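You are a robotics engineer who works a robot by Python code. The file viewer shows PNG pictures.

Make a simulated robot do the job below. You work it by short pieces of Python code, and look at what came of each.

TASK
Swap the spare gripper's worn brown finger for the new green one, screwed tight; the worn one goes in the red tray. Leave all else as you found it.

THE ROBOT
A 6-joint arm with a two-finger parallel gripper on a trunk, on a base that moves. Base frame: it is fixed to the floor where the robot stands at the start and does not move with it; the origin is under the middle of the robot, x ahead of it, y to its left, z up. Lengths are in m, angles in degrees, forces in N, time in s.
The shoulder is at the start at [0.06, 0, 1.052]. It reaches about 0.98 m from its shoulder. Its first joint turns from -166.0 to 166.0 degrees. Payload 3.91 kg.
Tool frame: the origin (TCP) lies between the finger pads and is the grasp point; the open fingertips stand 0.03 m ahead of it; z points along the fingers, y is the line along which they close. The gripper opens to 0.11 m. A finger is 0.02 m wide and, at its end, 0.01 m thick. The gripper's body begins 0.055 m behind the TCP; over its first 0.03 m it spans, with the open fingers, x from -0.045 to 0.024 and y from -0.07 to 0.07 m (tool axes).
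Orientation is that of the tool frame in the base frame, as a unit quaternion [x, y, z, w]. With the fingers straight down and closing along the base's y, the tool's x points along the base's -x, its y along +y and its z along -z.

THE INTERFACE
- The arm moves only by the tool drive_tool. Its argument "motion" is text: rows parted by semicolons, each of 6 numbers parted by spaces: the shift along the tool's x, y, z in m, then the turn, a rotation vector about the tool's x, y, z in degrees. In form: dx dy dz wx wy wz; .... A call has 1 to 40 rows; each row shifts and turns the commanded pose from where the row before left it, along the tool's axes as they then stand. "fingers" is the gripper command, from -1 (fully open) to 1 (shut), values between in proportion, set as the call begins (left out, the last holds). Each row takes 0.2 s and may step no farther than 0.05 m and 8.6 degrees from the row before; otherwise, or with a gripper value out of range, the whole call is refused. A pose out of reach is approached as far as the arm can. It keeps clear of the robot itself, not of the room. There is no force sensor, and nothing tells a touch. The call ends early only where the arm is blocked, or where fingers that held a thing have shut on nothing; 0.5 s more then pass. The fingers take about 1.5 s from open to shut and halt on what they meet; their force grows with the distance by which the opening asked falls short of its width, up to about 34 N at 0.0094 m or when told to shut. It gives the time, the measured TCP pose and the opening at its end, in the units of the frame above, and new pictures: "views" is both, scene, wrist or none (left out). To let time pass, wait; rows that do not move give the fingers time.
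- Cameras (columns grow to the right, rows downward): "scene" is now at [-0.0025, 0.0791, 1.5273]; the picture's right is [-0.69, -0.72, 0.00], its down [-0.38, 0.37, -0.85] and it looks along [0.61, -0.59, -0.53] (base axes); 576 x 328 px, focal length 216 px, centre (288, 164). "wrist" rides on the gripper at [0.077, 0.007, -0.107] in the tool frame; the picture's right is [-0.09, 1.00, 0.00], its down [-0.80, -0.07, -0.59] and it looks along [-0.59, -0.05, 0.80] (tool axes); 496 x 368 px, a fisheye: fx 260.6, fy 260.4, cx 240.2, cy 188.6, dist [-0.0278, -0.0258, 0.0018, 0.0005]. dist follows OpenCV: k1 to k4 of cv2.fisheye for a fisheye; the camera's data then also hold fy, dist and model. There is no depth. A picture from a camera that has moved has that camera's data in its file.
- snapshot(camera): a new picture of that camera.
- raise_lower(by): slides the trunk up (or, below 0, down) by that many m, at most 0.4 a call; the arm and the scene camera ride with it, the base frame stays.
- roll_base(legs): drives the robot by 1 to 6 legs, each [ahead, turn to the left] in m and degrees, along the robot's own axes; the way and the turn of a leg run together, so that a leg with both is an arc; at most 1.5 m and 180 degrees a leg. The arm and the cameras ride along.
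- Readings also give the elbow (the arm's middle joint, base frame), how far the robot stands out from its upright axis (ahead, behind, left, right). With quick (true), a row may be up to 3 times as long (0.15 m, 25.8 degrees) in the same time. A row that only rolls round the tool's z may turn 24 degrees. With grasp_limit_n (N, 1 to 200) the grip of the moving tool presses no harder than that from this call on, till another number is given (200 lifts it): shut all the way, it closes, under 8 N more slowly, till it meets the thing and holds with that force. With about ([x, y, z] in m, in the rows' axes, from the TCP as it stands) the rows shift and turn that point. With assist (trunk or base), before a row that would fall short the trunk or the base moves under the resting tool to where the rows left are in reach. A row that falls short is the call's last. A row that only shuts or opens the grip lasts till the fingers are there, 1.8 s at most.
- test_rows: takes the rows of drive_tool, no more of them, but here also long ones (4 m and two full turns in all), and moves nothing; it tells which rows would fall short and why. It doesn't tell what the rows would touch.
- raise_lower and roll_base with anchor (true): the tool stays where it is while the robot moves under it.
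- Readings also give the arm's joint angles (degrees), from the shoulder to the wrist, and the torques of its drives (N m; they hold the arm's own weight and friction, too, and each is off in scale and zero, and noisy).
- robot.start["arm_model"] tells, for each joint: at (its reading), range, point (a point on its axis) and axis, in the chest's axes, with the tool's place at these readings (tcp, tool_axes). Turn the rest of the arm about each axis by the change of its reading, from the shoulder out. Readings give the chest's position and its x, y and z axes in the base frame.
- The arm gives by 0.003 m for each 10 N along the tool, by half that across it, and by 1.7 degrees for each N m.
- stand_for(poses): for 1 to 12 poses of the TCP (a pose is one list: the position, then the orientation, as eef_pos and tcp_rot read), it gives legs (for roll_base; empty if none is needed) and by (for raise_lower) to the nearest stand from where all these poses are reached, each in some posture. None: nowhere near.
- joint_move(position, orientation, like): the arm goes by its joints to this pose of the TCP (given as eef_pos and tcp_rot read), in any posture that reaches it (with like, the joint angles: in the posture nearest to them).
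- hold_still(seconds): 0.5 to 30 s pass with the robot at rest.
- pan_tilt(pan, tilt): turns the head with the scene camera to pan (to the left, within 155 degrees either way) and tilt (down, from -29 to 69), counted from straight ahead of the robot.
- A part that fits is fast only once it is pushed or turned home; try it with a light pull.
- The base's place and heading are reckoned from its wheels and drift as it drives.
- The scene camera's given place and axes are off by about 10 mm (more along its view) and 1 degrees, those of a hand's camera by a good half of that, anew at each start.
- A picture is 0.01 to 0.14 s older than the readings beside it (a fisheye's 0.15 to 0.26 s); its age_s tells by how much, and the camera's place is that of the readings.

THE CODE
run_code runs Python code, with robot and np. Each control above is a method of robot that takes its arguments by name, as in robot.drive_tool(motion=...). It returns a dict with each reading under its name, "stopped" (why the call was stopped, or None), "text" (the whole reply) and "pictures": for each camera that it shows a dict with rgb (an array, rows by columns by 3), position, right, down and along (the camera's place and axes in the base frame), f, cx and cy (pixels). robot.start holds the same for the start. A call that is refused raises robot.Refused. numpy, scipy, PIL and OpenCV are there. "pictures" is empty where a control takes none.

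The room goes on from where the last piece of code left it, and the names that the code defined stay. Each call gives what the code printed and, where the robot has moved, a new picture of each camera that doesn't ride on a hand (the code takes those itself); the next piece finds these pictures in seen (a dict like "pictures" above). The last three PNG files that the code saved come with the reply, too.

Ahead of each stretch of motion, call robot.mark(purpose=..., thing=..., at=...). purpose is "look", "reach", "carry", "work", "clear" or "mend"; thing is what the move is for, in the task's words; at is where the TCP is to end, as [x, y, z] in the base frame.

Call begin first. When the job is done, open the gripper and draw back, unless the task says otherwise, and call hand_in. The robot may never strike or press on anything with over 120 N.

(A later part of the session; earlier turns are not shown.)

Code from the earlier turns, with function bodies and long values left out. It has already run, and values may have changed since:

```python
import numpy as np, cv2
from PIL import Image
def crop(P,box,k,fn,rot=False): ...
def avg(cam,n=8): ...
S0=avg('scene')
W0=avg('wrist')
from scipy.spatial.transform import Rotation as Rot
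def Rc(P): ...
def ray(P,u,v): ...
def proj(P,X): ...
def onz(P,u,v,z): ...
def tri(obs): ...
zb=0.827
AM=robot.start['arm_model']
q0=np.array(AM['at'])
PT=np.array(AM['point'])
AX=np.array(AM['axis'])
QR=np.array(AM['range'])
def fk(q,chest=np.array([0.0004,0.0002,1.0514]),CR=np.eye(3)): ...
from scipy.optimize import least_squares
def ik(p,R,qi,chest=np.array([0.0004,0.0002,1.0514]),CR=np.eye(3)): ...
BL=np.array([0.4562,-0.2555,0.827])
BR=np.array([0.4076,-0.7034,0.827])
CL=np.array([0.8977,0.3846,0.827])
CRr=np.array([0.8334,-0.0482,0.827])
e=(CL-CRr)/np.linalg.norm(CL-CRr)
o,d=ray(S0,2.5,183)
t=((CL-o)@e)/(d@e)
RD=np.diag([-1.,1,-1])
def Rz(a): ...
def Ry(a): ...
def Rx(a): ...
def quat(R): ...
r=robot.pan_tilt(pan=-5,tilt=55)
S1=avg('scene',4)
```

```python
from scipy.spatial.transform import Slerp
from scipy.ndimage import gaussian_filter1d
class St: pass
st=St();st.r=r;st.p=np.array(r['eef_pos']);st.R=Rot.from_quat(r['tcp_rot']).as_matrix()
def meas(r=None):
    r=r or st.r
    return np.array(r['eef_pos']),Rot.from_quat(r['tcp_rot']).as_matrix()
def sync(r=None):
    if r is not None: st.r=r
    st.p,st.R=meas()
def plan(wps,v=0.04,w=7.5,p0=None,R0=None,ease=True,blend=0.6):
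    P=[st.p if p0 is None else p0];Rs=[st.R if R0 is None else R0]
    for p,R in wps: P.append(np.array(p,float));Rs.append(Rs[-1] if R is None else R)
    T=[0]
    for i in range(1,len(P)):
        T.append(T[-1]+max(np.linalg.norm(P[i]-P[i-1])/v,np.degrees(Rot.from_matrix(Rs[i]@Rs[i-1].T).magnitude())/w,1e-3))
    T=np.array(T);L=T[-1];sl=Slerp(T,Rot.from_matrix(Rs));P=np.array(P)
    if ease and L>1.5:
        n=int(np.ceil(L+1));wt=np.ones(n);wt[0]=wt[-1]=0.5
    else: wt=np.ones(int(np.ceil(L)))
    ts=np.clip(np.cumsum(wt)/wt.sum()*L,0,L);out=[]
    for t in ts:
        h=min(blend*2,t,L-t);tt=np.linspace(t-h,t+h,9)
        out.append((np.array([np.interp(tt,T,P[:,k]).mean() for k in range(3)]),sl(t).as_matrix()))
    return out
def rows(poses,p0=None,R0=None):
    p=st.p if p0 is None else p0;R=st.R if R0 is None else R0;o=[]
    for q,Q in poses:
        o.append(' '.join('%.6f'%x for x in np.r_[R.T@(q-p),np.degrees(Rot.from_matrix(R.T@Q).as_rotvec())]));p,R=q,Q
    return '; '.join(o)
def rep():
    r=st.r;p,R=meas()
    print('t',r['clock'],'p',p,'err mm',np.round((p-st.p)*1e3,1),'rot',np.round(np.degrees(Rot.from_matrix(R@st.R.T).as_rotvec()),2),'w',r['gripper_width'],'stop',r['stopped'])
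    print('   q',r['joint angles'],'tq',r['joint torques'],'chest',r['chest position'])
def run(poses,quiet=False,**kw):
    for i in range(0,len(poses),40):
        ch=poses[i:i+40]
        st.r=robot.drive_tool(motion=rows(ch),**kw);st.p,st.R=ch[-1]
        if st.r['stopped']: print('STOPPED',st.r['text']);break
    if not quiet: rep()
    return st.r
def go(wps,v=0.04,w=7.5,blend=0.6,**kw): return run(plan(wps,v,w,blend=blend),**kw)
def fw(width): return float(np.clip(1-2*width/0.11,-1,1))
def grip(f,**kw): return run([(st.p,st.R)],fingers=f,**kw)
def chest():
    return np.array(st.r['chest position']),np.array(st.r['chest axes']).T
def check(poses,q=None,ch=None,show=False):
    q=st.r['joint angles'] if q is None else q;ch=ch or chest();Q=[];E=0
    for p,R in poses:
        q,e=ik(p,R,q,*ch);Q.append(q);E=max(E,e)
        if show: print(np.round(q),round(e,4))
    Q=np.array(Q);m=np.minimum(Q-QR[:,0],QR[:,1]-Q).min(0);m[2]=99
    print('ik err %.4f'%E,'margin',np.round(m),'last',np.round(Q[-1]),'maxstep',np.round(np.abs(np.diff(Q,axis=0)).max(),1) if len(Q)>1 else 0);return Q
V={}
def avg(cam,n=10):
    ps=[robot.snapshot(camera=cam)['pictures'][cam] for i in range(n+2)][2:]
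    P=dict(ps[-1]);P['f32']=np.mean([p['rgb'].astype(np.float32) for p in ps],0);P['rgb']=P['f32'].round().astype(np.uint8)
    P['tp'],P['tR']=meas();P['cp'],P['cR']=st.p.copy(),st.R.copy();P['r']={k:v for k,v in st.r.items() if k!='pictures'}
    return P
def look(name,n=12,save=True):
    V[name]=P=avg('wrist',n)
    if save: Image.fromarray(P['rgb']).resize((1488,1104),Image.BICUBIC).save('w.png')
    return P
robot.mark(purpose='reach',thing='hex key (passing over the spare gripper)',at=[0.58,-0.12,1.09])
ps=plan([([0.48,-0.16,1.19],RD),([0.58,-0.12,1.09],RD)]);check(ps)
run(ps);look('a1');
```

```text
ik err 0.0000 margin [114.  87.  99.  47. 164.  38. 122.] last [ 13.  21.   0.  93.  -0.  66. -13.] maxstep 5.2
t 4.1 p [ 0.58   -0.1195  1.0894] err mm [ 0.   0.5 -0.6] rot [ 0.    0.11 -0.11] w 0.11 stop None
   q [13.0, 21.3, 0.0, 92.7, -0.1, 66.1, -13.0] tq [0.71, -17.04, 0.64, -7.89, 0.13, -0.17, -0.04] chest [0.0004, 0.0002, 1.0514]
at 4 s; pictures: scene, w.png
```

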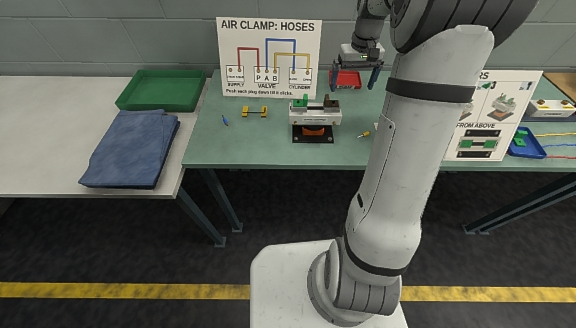

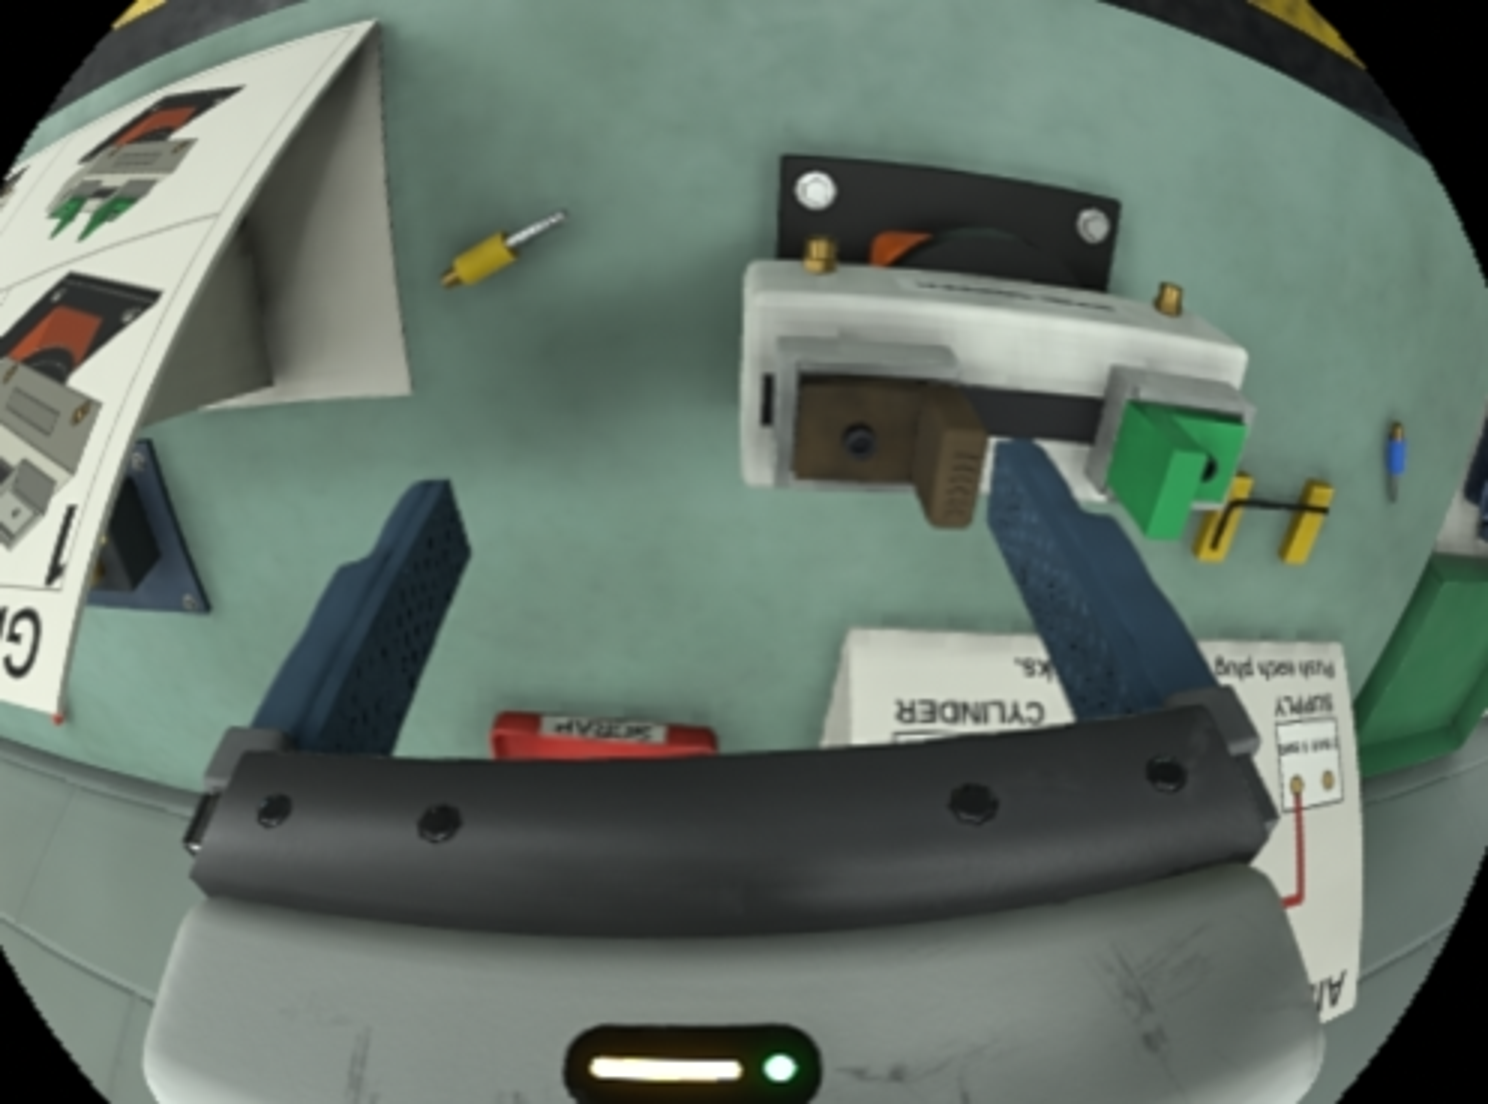

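```python
from PIL import ImageDraw
def zoom(P,box,k,fn,gam=1.0,pts=None,lines=None,stretch=False):
    a=P.get('f32',P['rgb']).astype(np.float32)[box[1]:box[3],box[0]:box[2]]
    a=cv2.resize(a,None,fx=k,fy=k,interpolation=cv2.INTER_CUBIC).clip(0,255)/255
    if stretch: a=(a/np.percentile(a,stretch)).clip(0,1)
    im=Image.fromarray((a**gam*255).astype(np.uint8));d=ImageDraw.Draw(im)
    T=lambda u,v:((u-box[0]+.5)*k,(v-box[1]+.5)*k)
    stp=5 if k>=12 else 10 if k>=5 else 20
    for u in range(-(-box[0]//stp)*stp,box[2],stp): x=T(u,0)[0];d.line([(x,0),(x,8)],fill='yellow');d.text((x-8,9),str(u),fill='yellow')
    for v in range(-(-box[1]//stp)*stp,box[3],stp): y=T(0,v)[1];d.line([(0,y),(8,y)],fill='yellow');d.text((10,y-5),str(v),fill='yellow')
    for u,v in (pts if pts is not None else []): x,y=T(u,v);d.ellipse([x-2,y-2,x+2,y+2],fill='red')
    for L in (lines or []): d.line([T(*p) for p in L],fill='red')
    if fn: im.save(fn)
    return im
S2=avg('scene',4)
zoom(V['a1'],(240,80,340,185),12,'a.png',0.6)
zoom(S2,(280,0,410,150),8,'b.png',0.8)
zoom(S2,(430,60,576,175),9,'c.png',0.9)
print(tri([(V['a1'],286,146.7),(S1,333.4,102.2),(S0,195.5,214)]))
```

```text
(array([ 0.6239, -0.0753,  0.9724]), [array([3.9, 2.6]), array([-0.5,  0.3]), array([ 1.7, -0.3])])
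at 4 s; pictures: a.png, b.png, c.png
```

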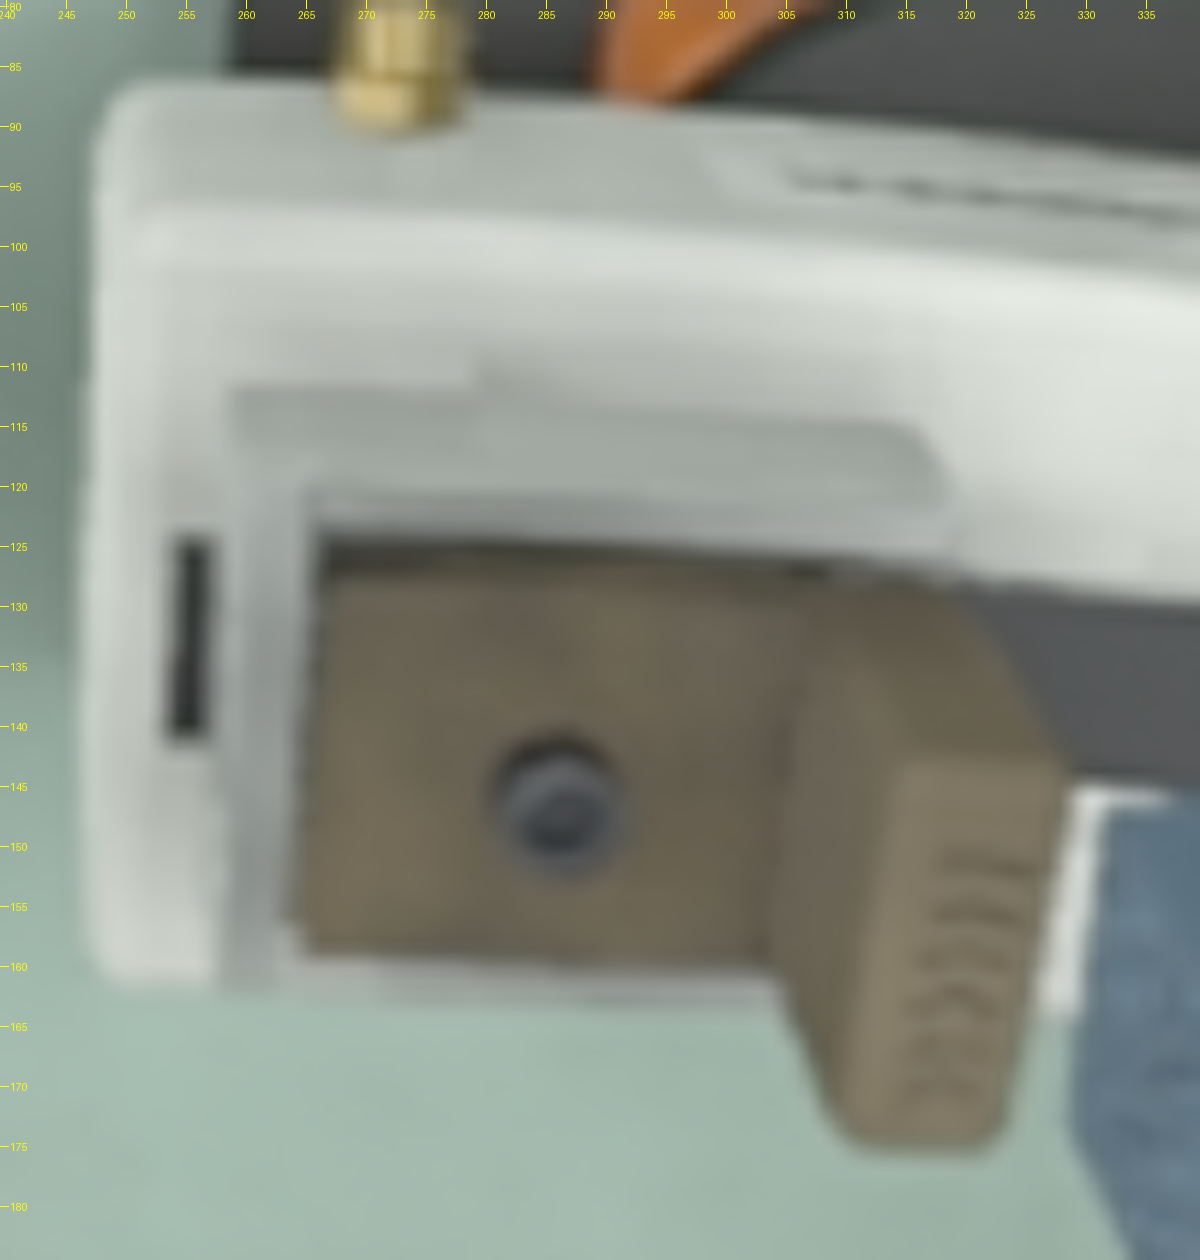

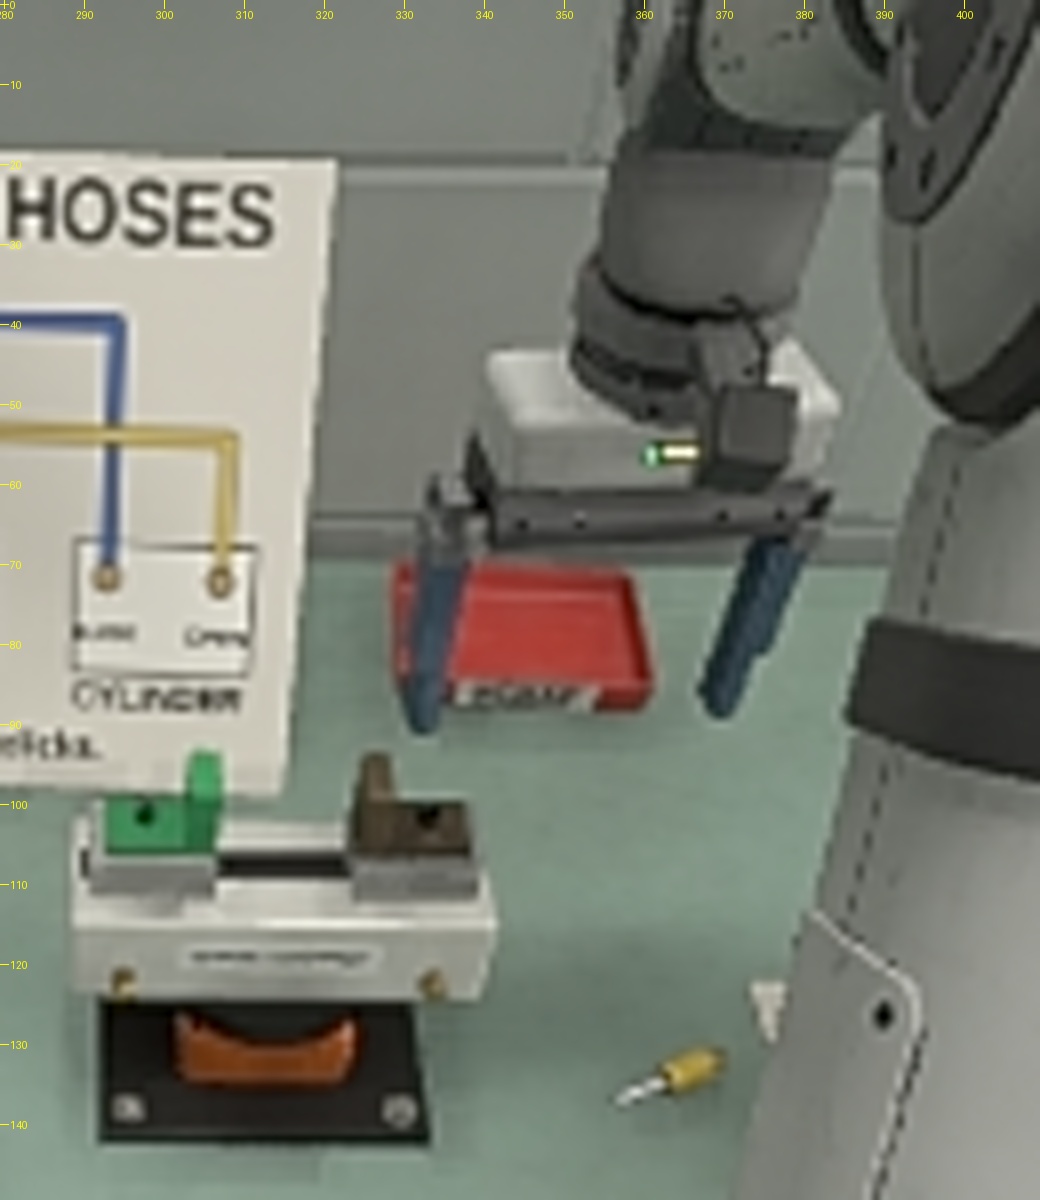

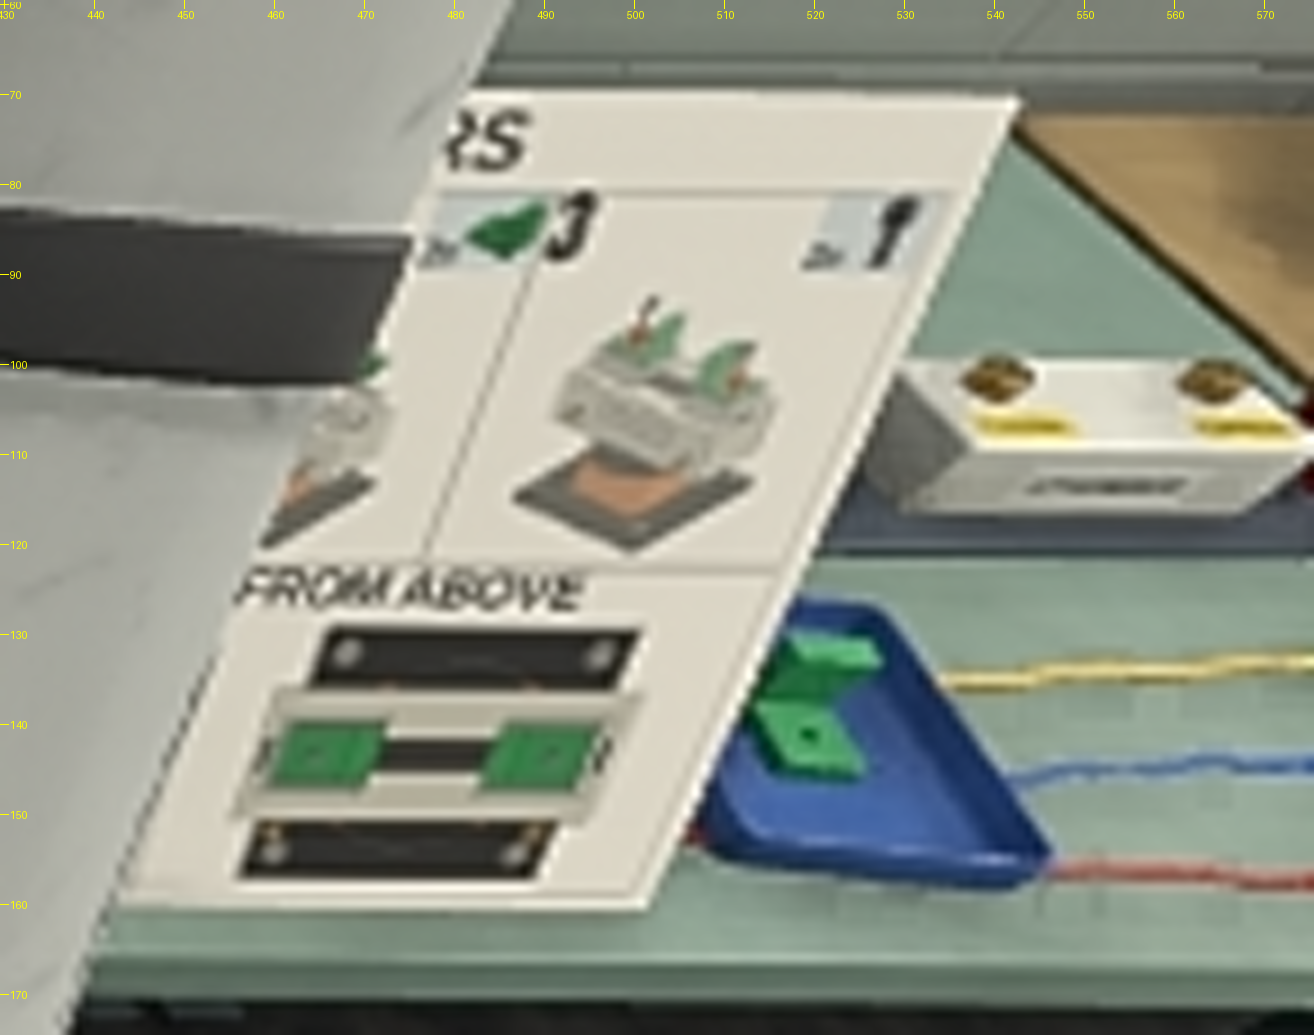

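```python
print(tri([(V['a1'],318.5,159),(S2,326.3,96.5),(S0,186.3,212.3)]))
robot.mark(purpose='reach',thing='hex key (passing over the spare gripper)',at=[0.612,-0.062,1.055])
ps=plan([([0.612,-0.062,1.055],Rz(-45)@RD)]);check(ps)
run(ps);look('a2');
```

```text
(array([ 0.6278, -0.0479,  0.995 ]), [array([3.7, 3.8]), array([-0.1,  0.6]), array([1.2, 0. ])])
ik err 0.0000 margin [151.  92.  99.  54. 164.  49. 133.] last [ 6. 26.  0. 91. -0. 63. 39.] maxstep 7.4
t 5.9 p [ 0.6107 -0.0628  1.0544] err mm [-1.3 -0.8 -0.6] rot [0.   0.   0.08] w 0.11 stop None
   q [6.5, 25.8, 0.0, 91.6, 0.2, 62.7, 38.3] tq [0.65, -18.76, 0.48, -7.95, 0.18, -0.1, 0.02] chest [0.0004, 0.0002, 1.0514]
at 6 s; pictures: scene, w.png
```

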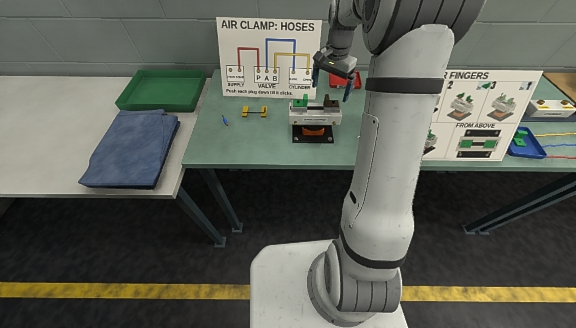

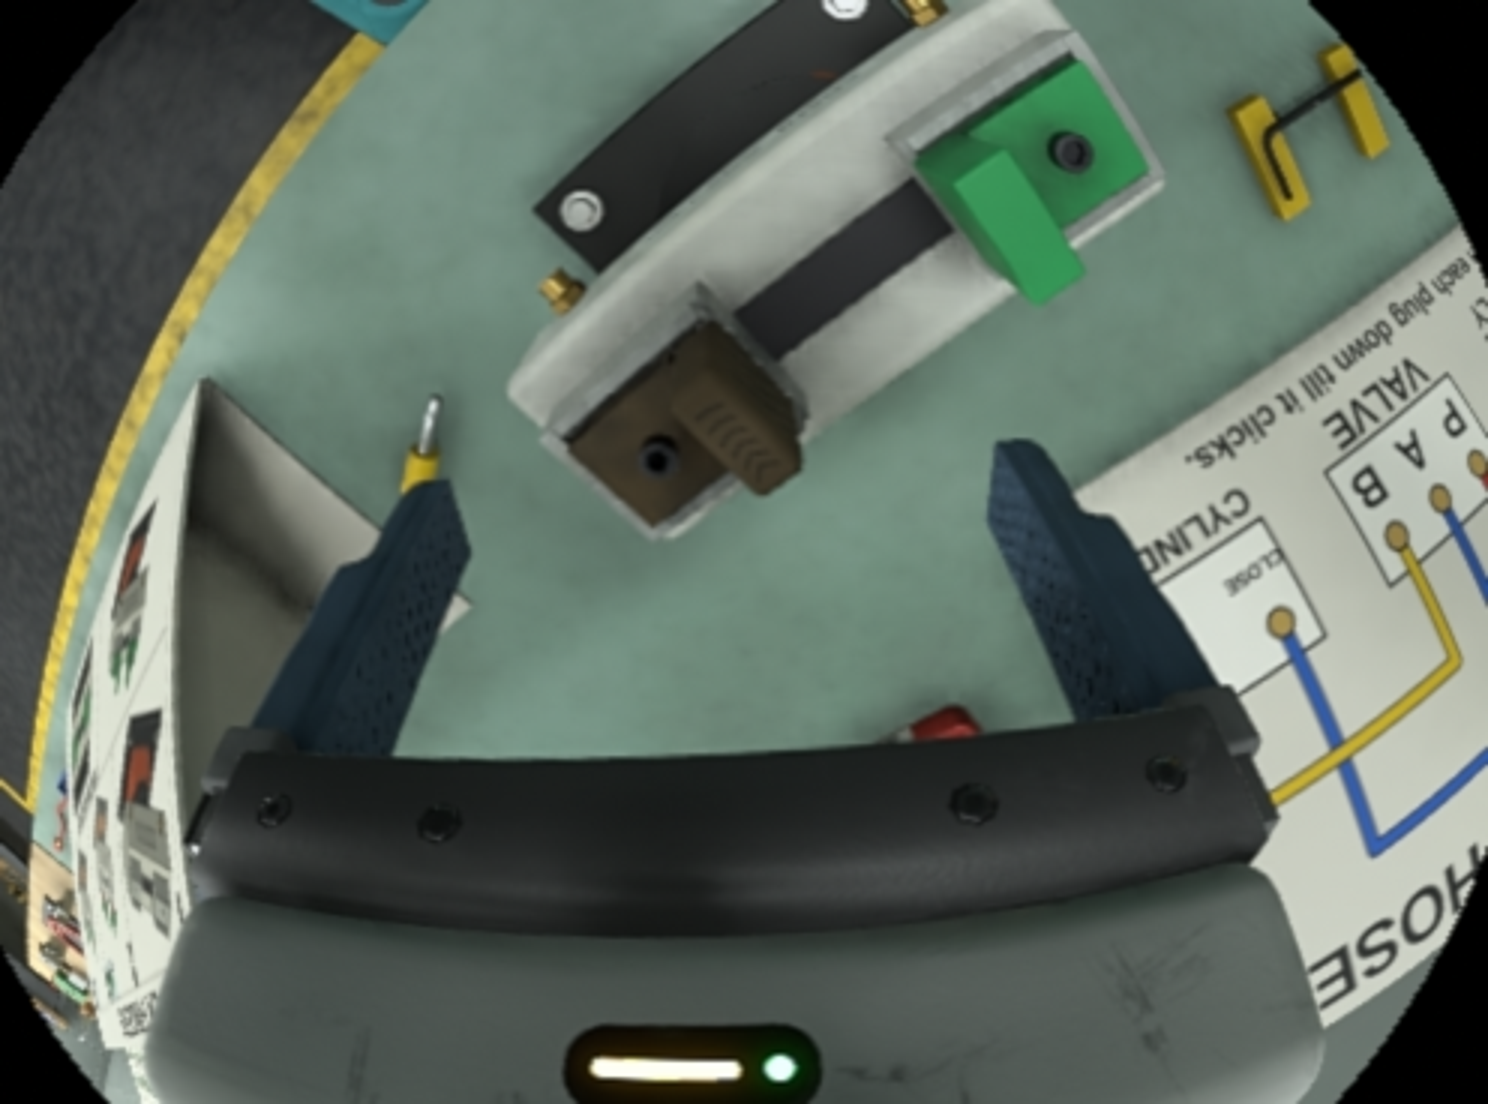

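```python
import time
t=time.time();look('a2',40,False);print(time.time()-t)
zoom(V['a2'],(170,90,280,190),12,'a.png',0.55)
zoom(V['a2'],(290,0,395,110),12,'b.png',0.6)
zoom(V['a2'],(400,5,475,80),14,'c.png',0.7)
```

```text
14.86995005607605
at 6 s; pictures: a.png, b.png, c.png
```

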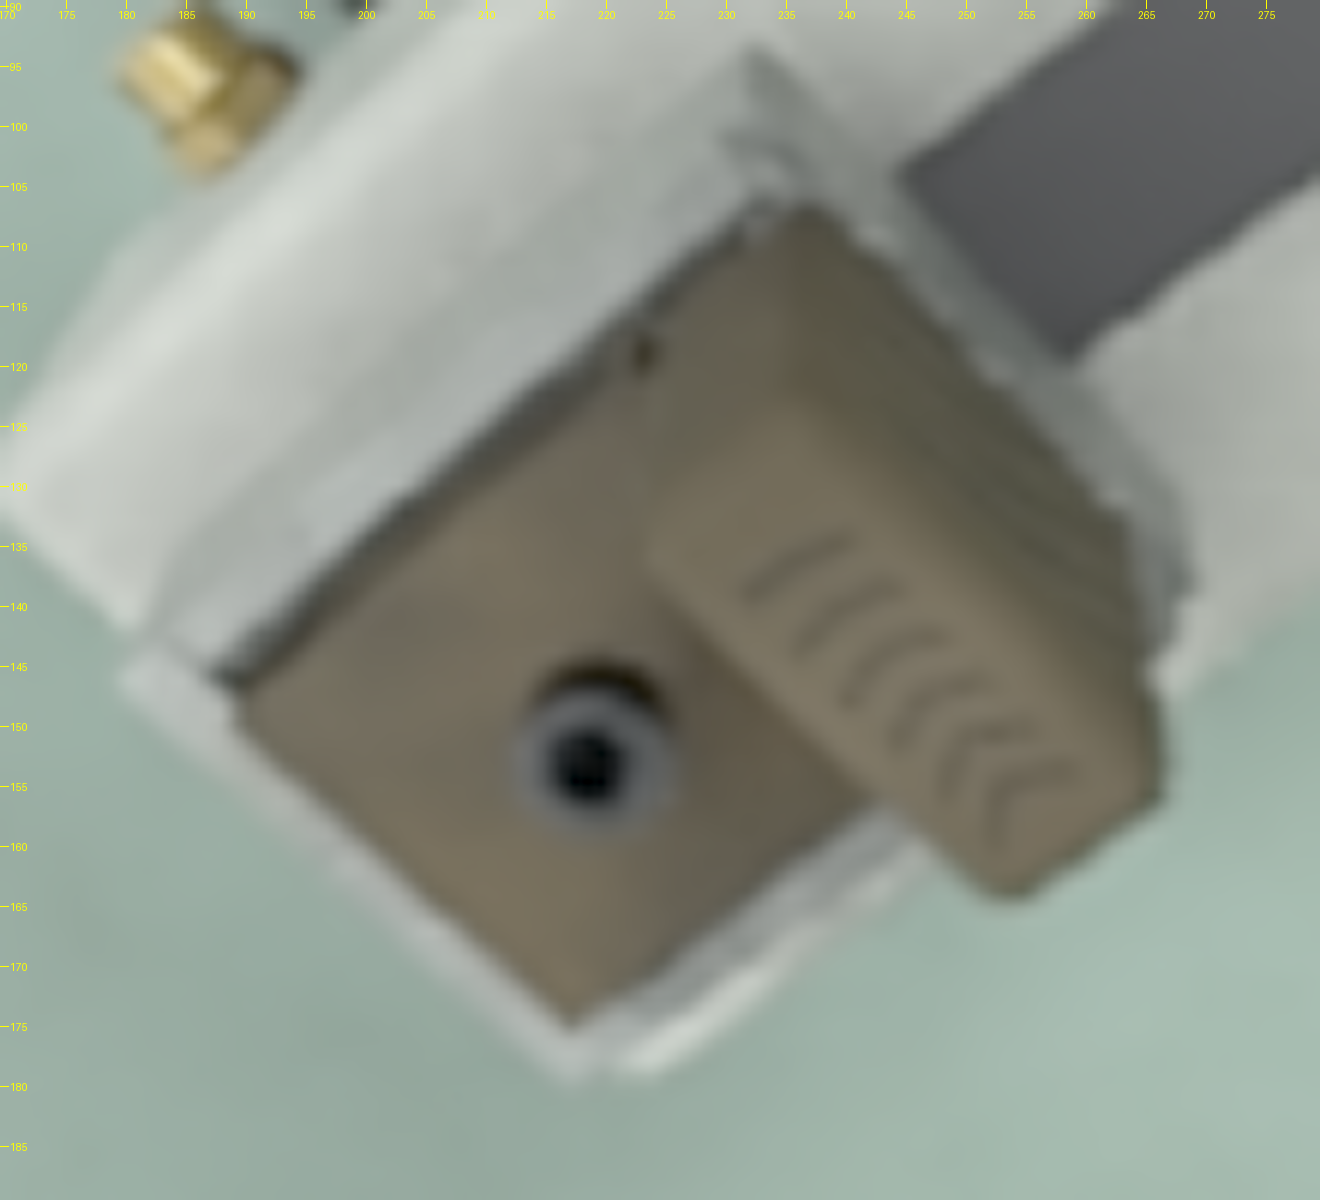

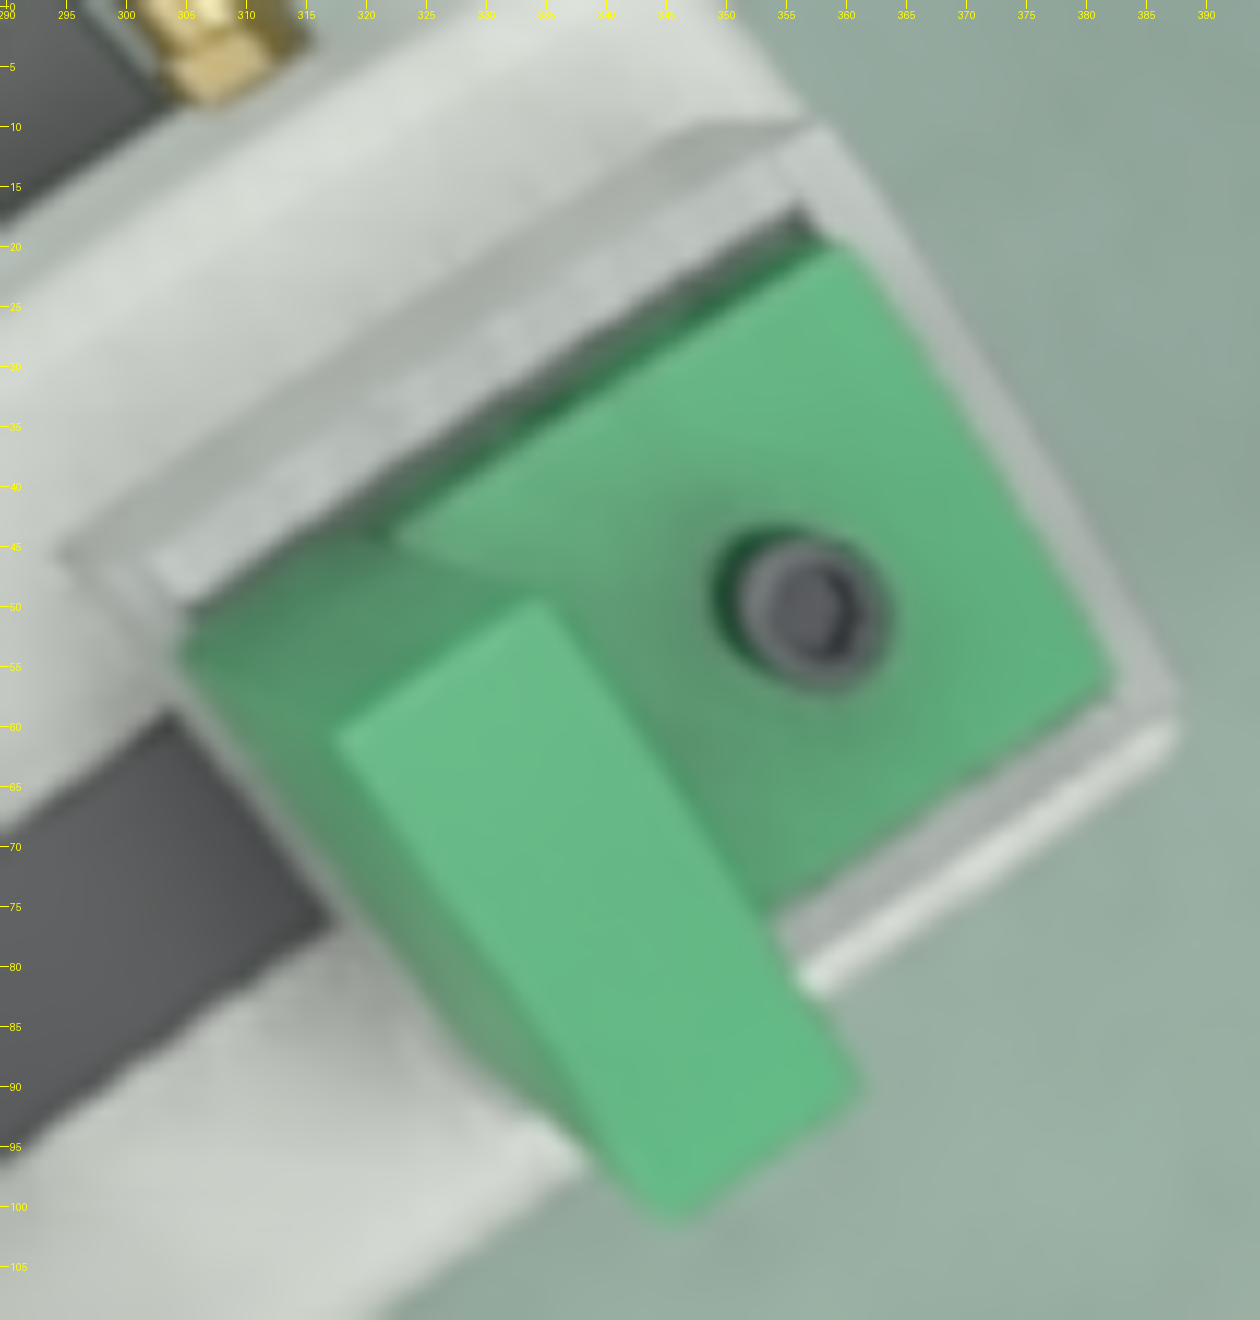

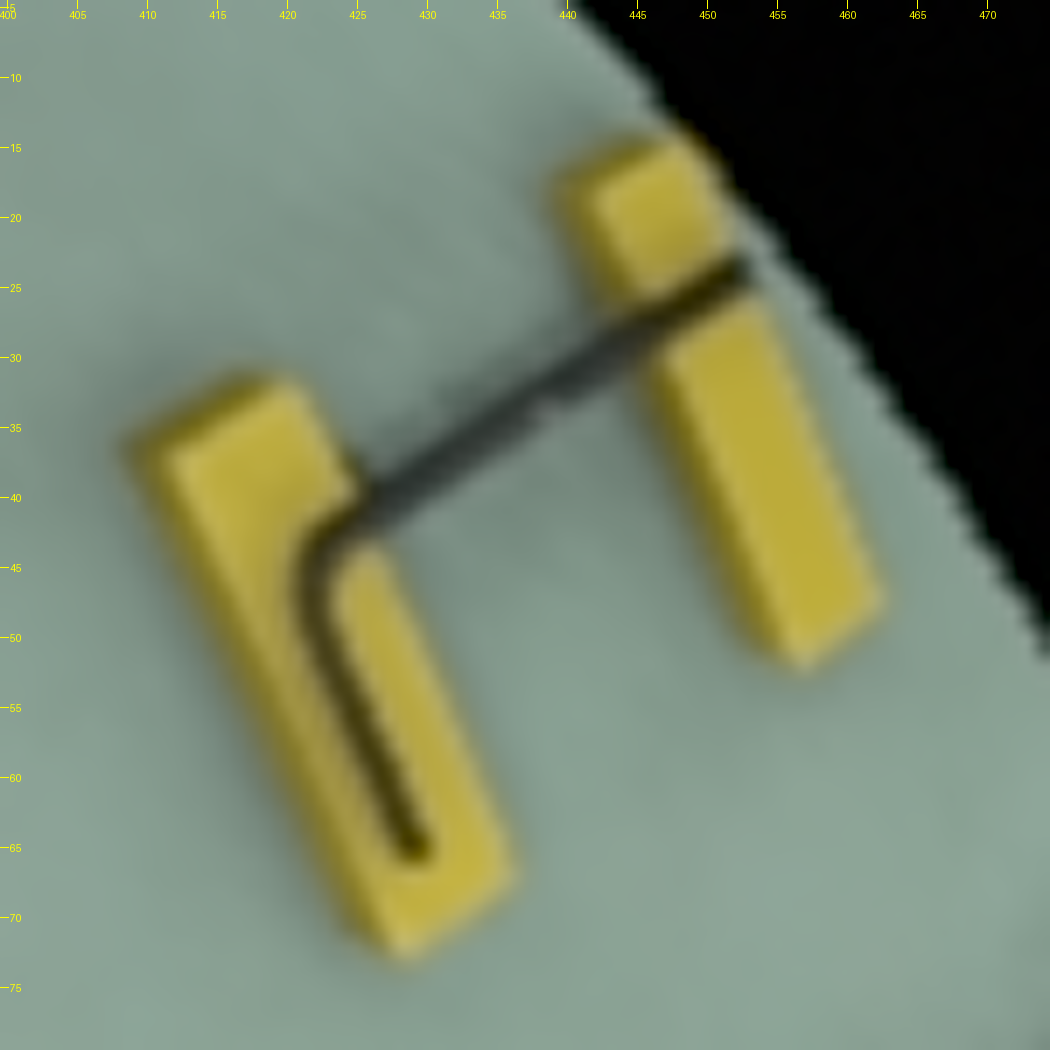

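```python
zoom(V['a1'],(355,120,475,200),12,'a.png',0.7)
def mosaic(items,k,h,fn,gam=0.7,cols=4):
    ims=[zoom(P,(int(u)-h,max(int(v)-h,0),int(u)+h,max(int(v)-h,0)+2*h),k,None,gam,pts=[(u,v)]) for P,u,v in items]
    s=2*h*k;M=Image.new('RGB',(s*min(cols,len(ims)),s*(-(-len(ims)//cols))))
    for i,im in enumerate(ims): M.paste(im,(s*(i%cols),s*(i//cols)))
    M.save(fn)
W0['tp'],W0['tR']=meas(robot.start);V['w0']=W0
mosaic([(V['a1'],271.5,63),(V['a1'],260.5,51.5),(V['a1'],364,75),(V['a1'],373,67),(V['a2'],193.2,69.5),(V['a2'],177.2,69.5),(W0,369.2,170.2),(W0,363.6,163.7),(W0,411.7,174),(W0,416.7,167.8),(V['a1'],124.5,6),(V['a2'],67,125)],16,11,'b.png')
A=V['a1']
def t2w(P,x): return np.atleast_2d(x)@P['tR'].T+P['tp']
pts=proj(A,t2w(A,[[sx*.01,sy*y,.03] for sx in(-1,1) for sy in(-1,1) for y in (.055,.065)]))
a=zoom(A,(95,145,170,220),10,None,0.5,pts=pts);b=zoom(V['a2'],(315,135,390,210),10,None,0.5,pts=pts)
M=Image.new('RGB',(1500,750));M.paste(a,(0,0));M.paste(b,(750,0));M.save('c.png')
for k in V: P=V[k];print(k,P['tR'].T@(P['position']-P['tp']),Rot.from_matrix(P['tR'].T@Rc(P)).as_rotvec(degrees=True))
```

```text
a1 [ 0.0781  0.006  -0.1077] [-27.6291 -30.2266  91.4172]
a2 [ 0.0769  0.0066 -0.107 ] [-27.6285 -29.9245  91.5276]
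w0 [ 0.0778  0.0078 -0.1069] [-27.4826 -30.1504  91.3656]
at 6 s; pictures: a.png, b.png, c.png
```

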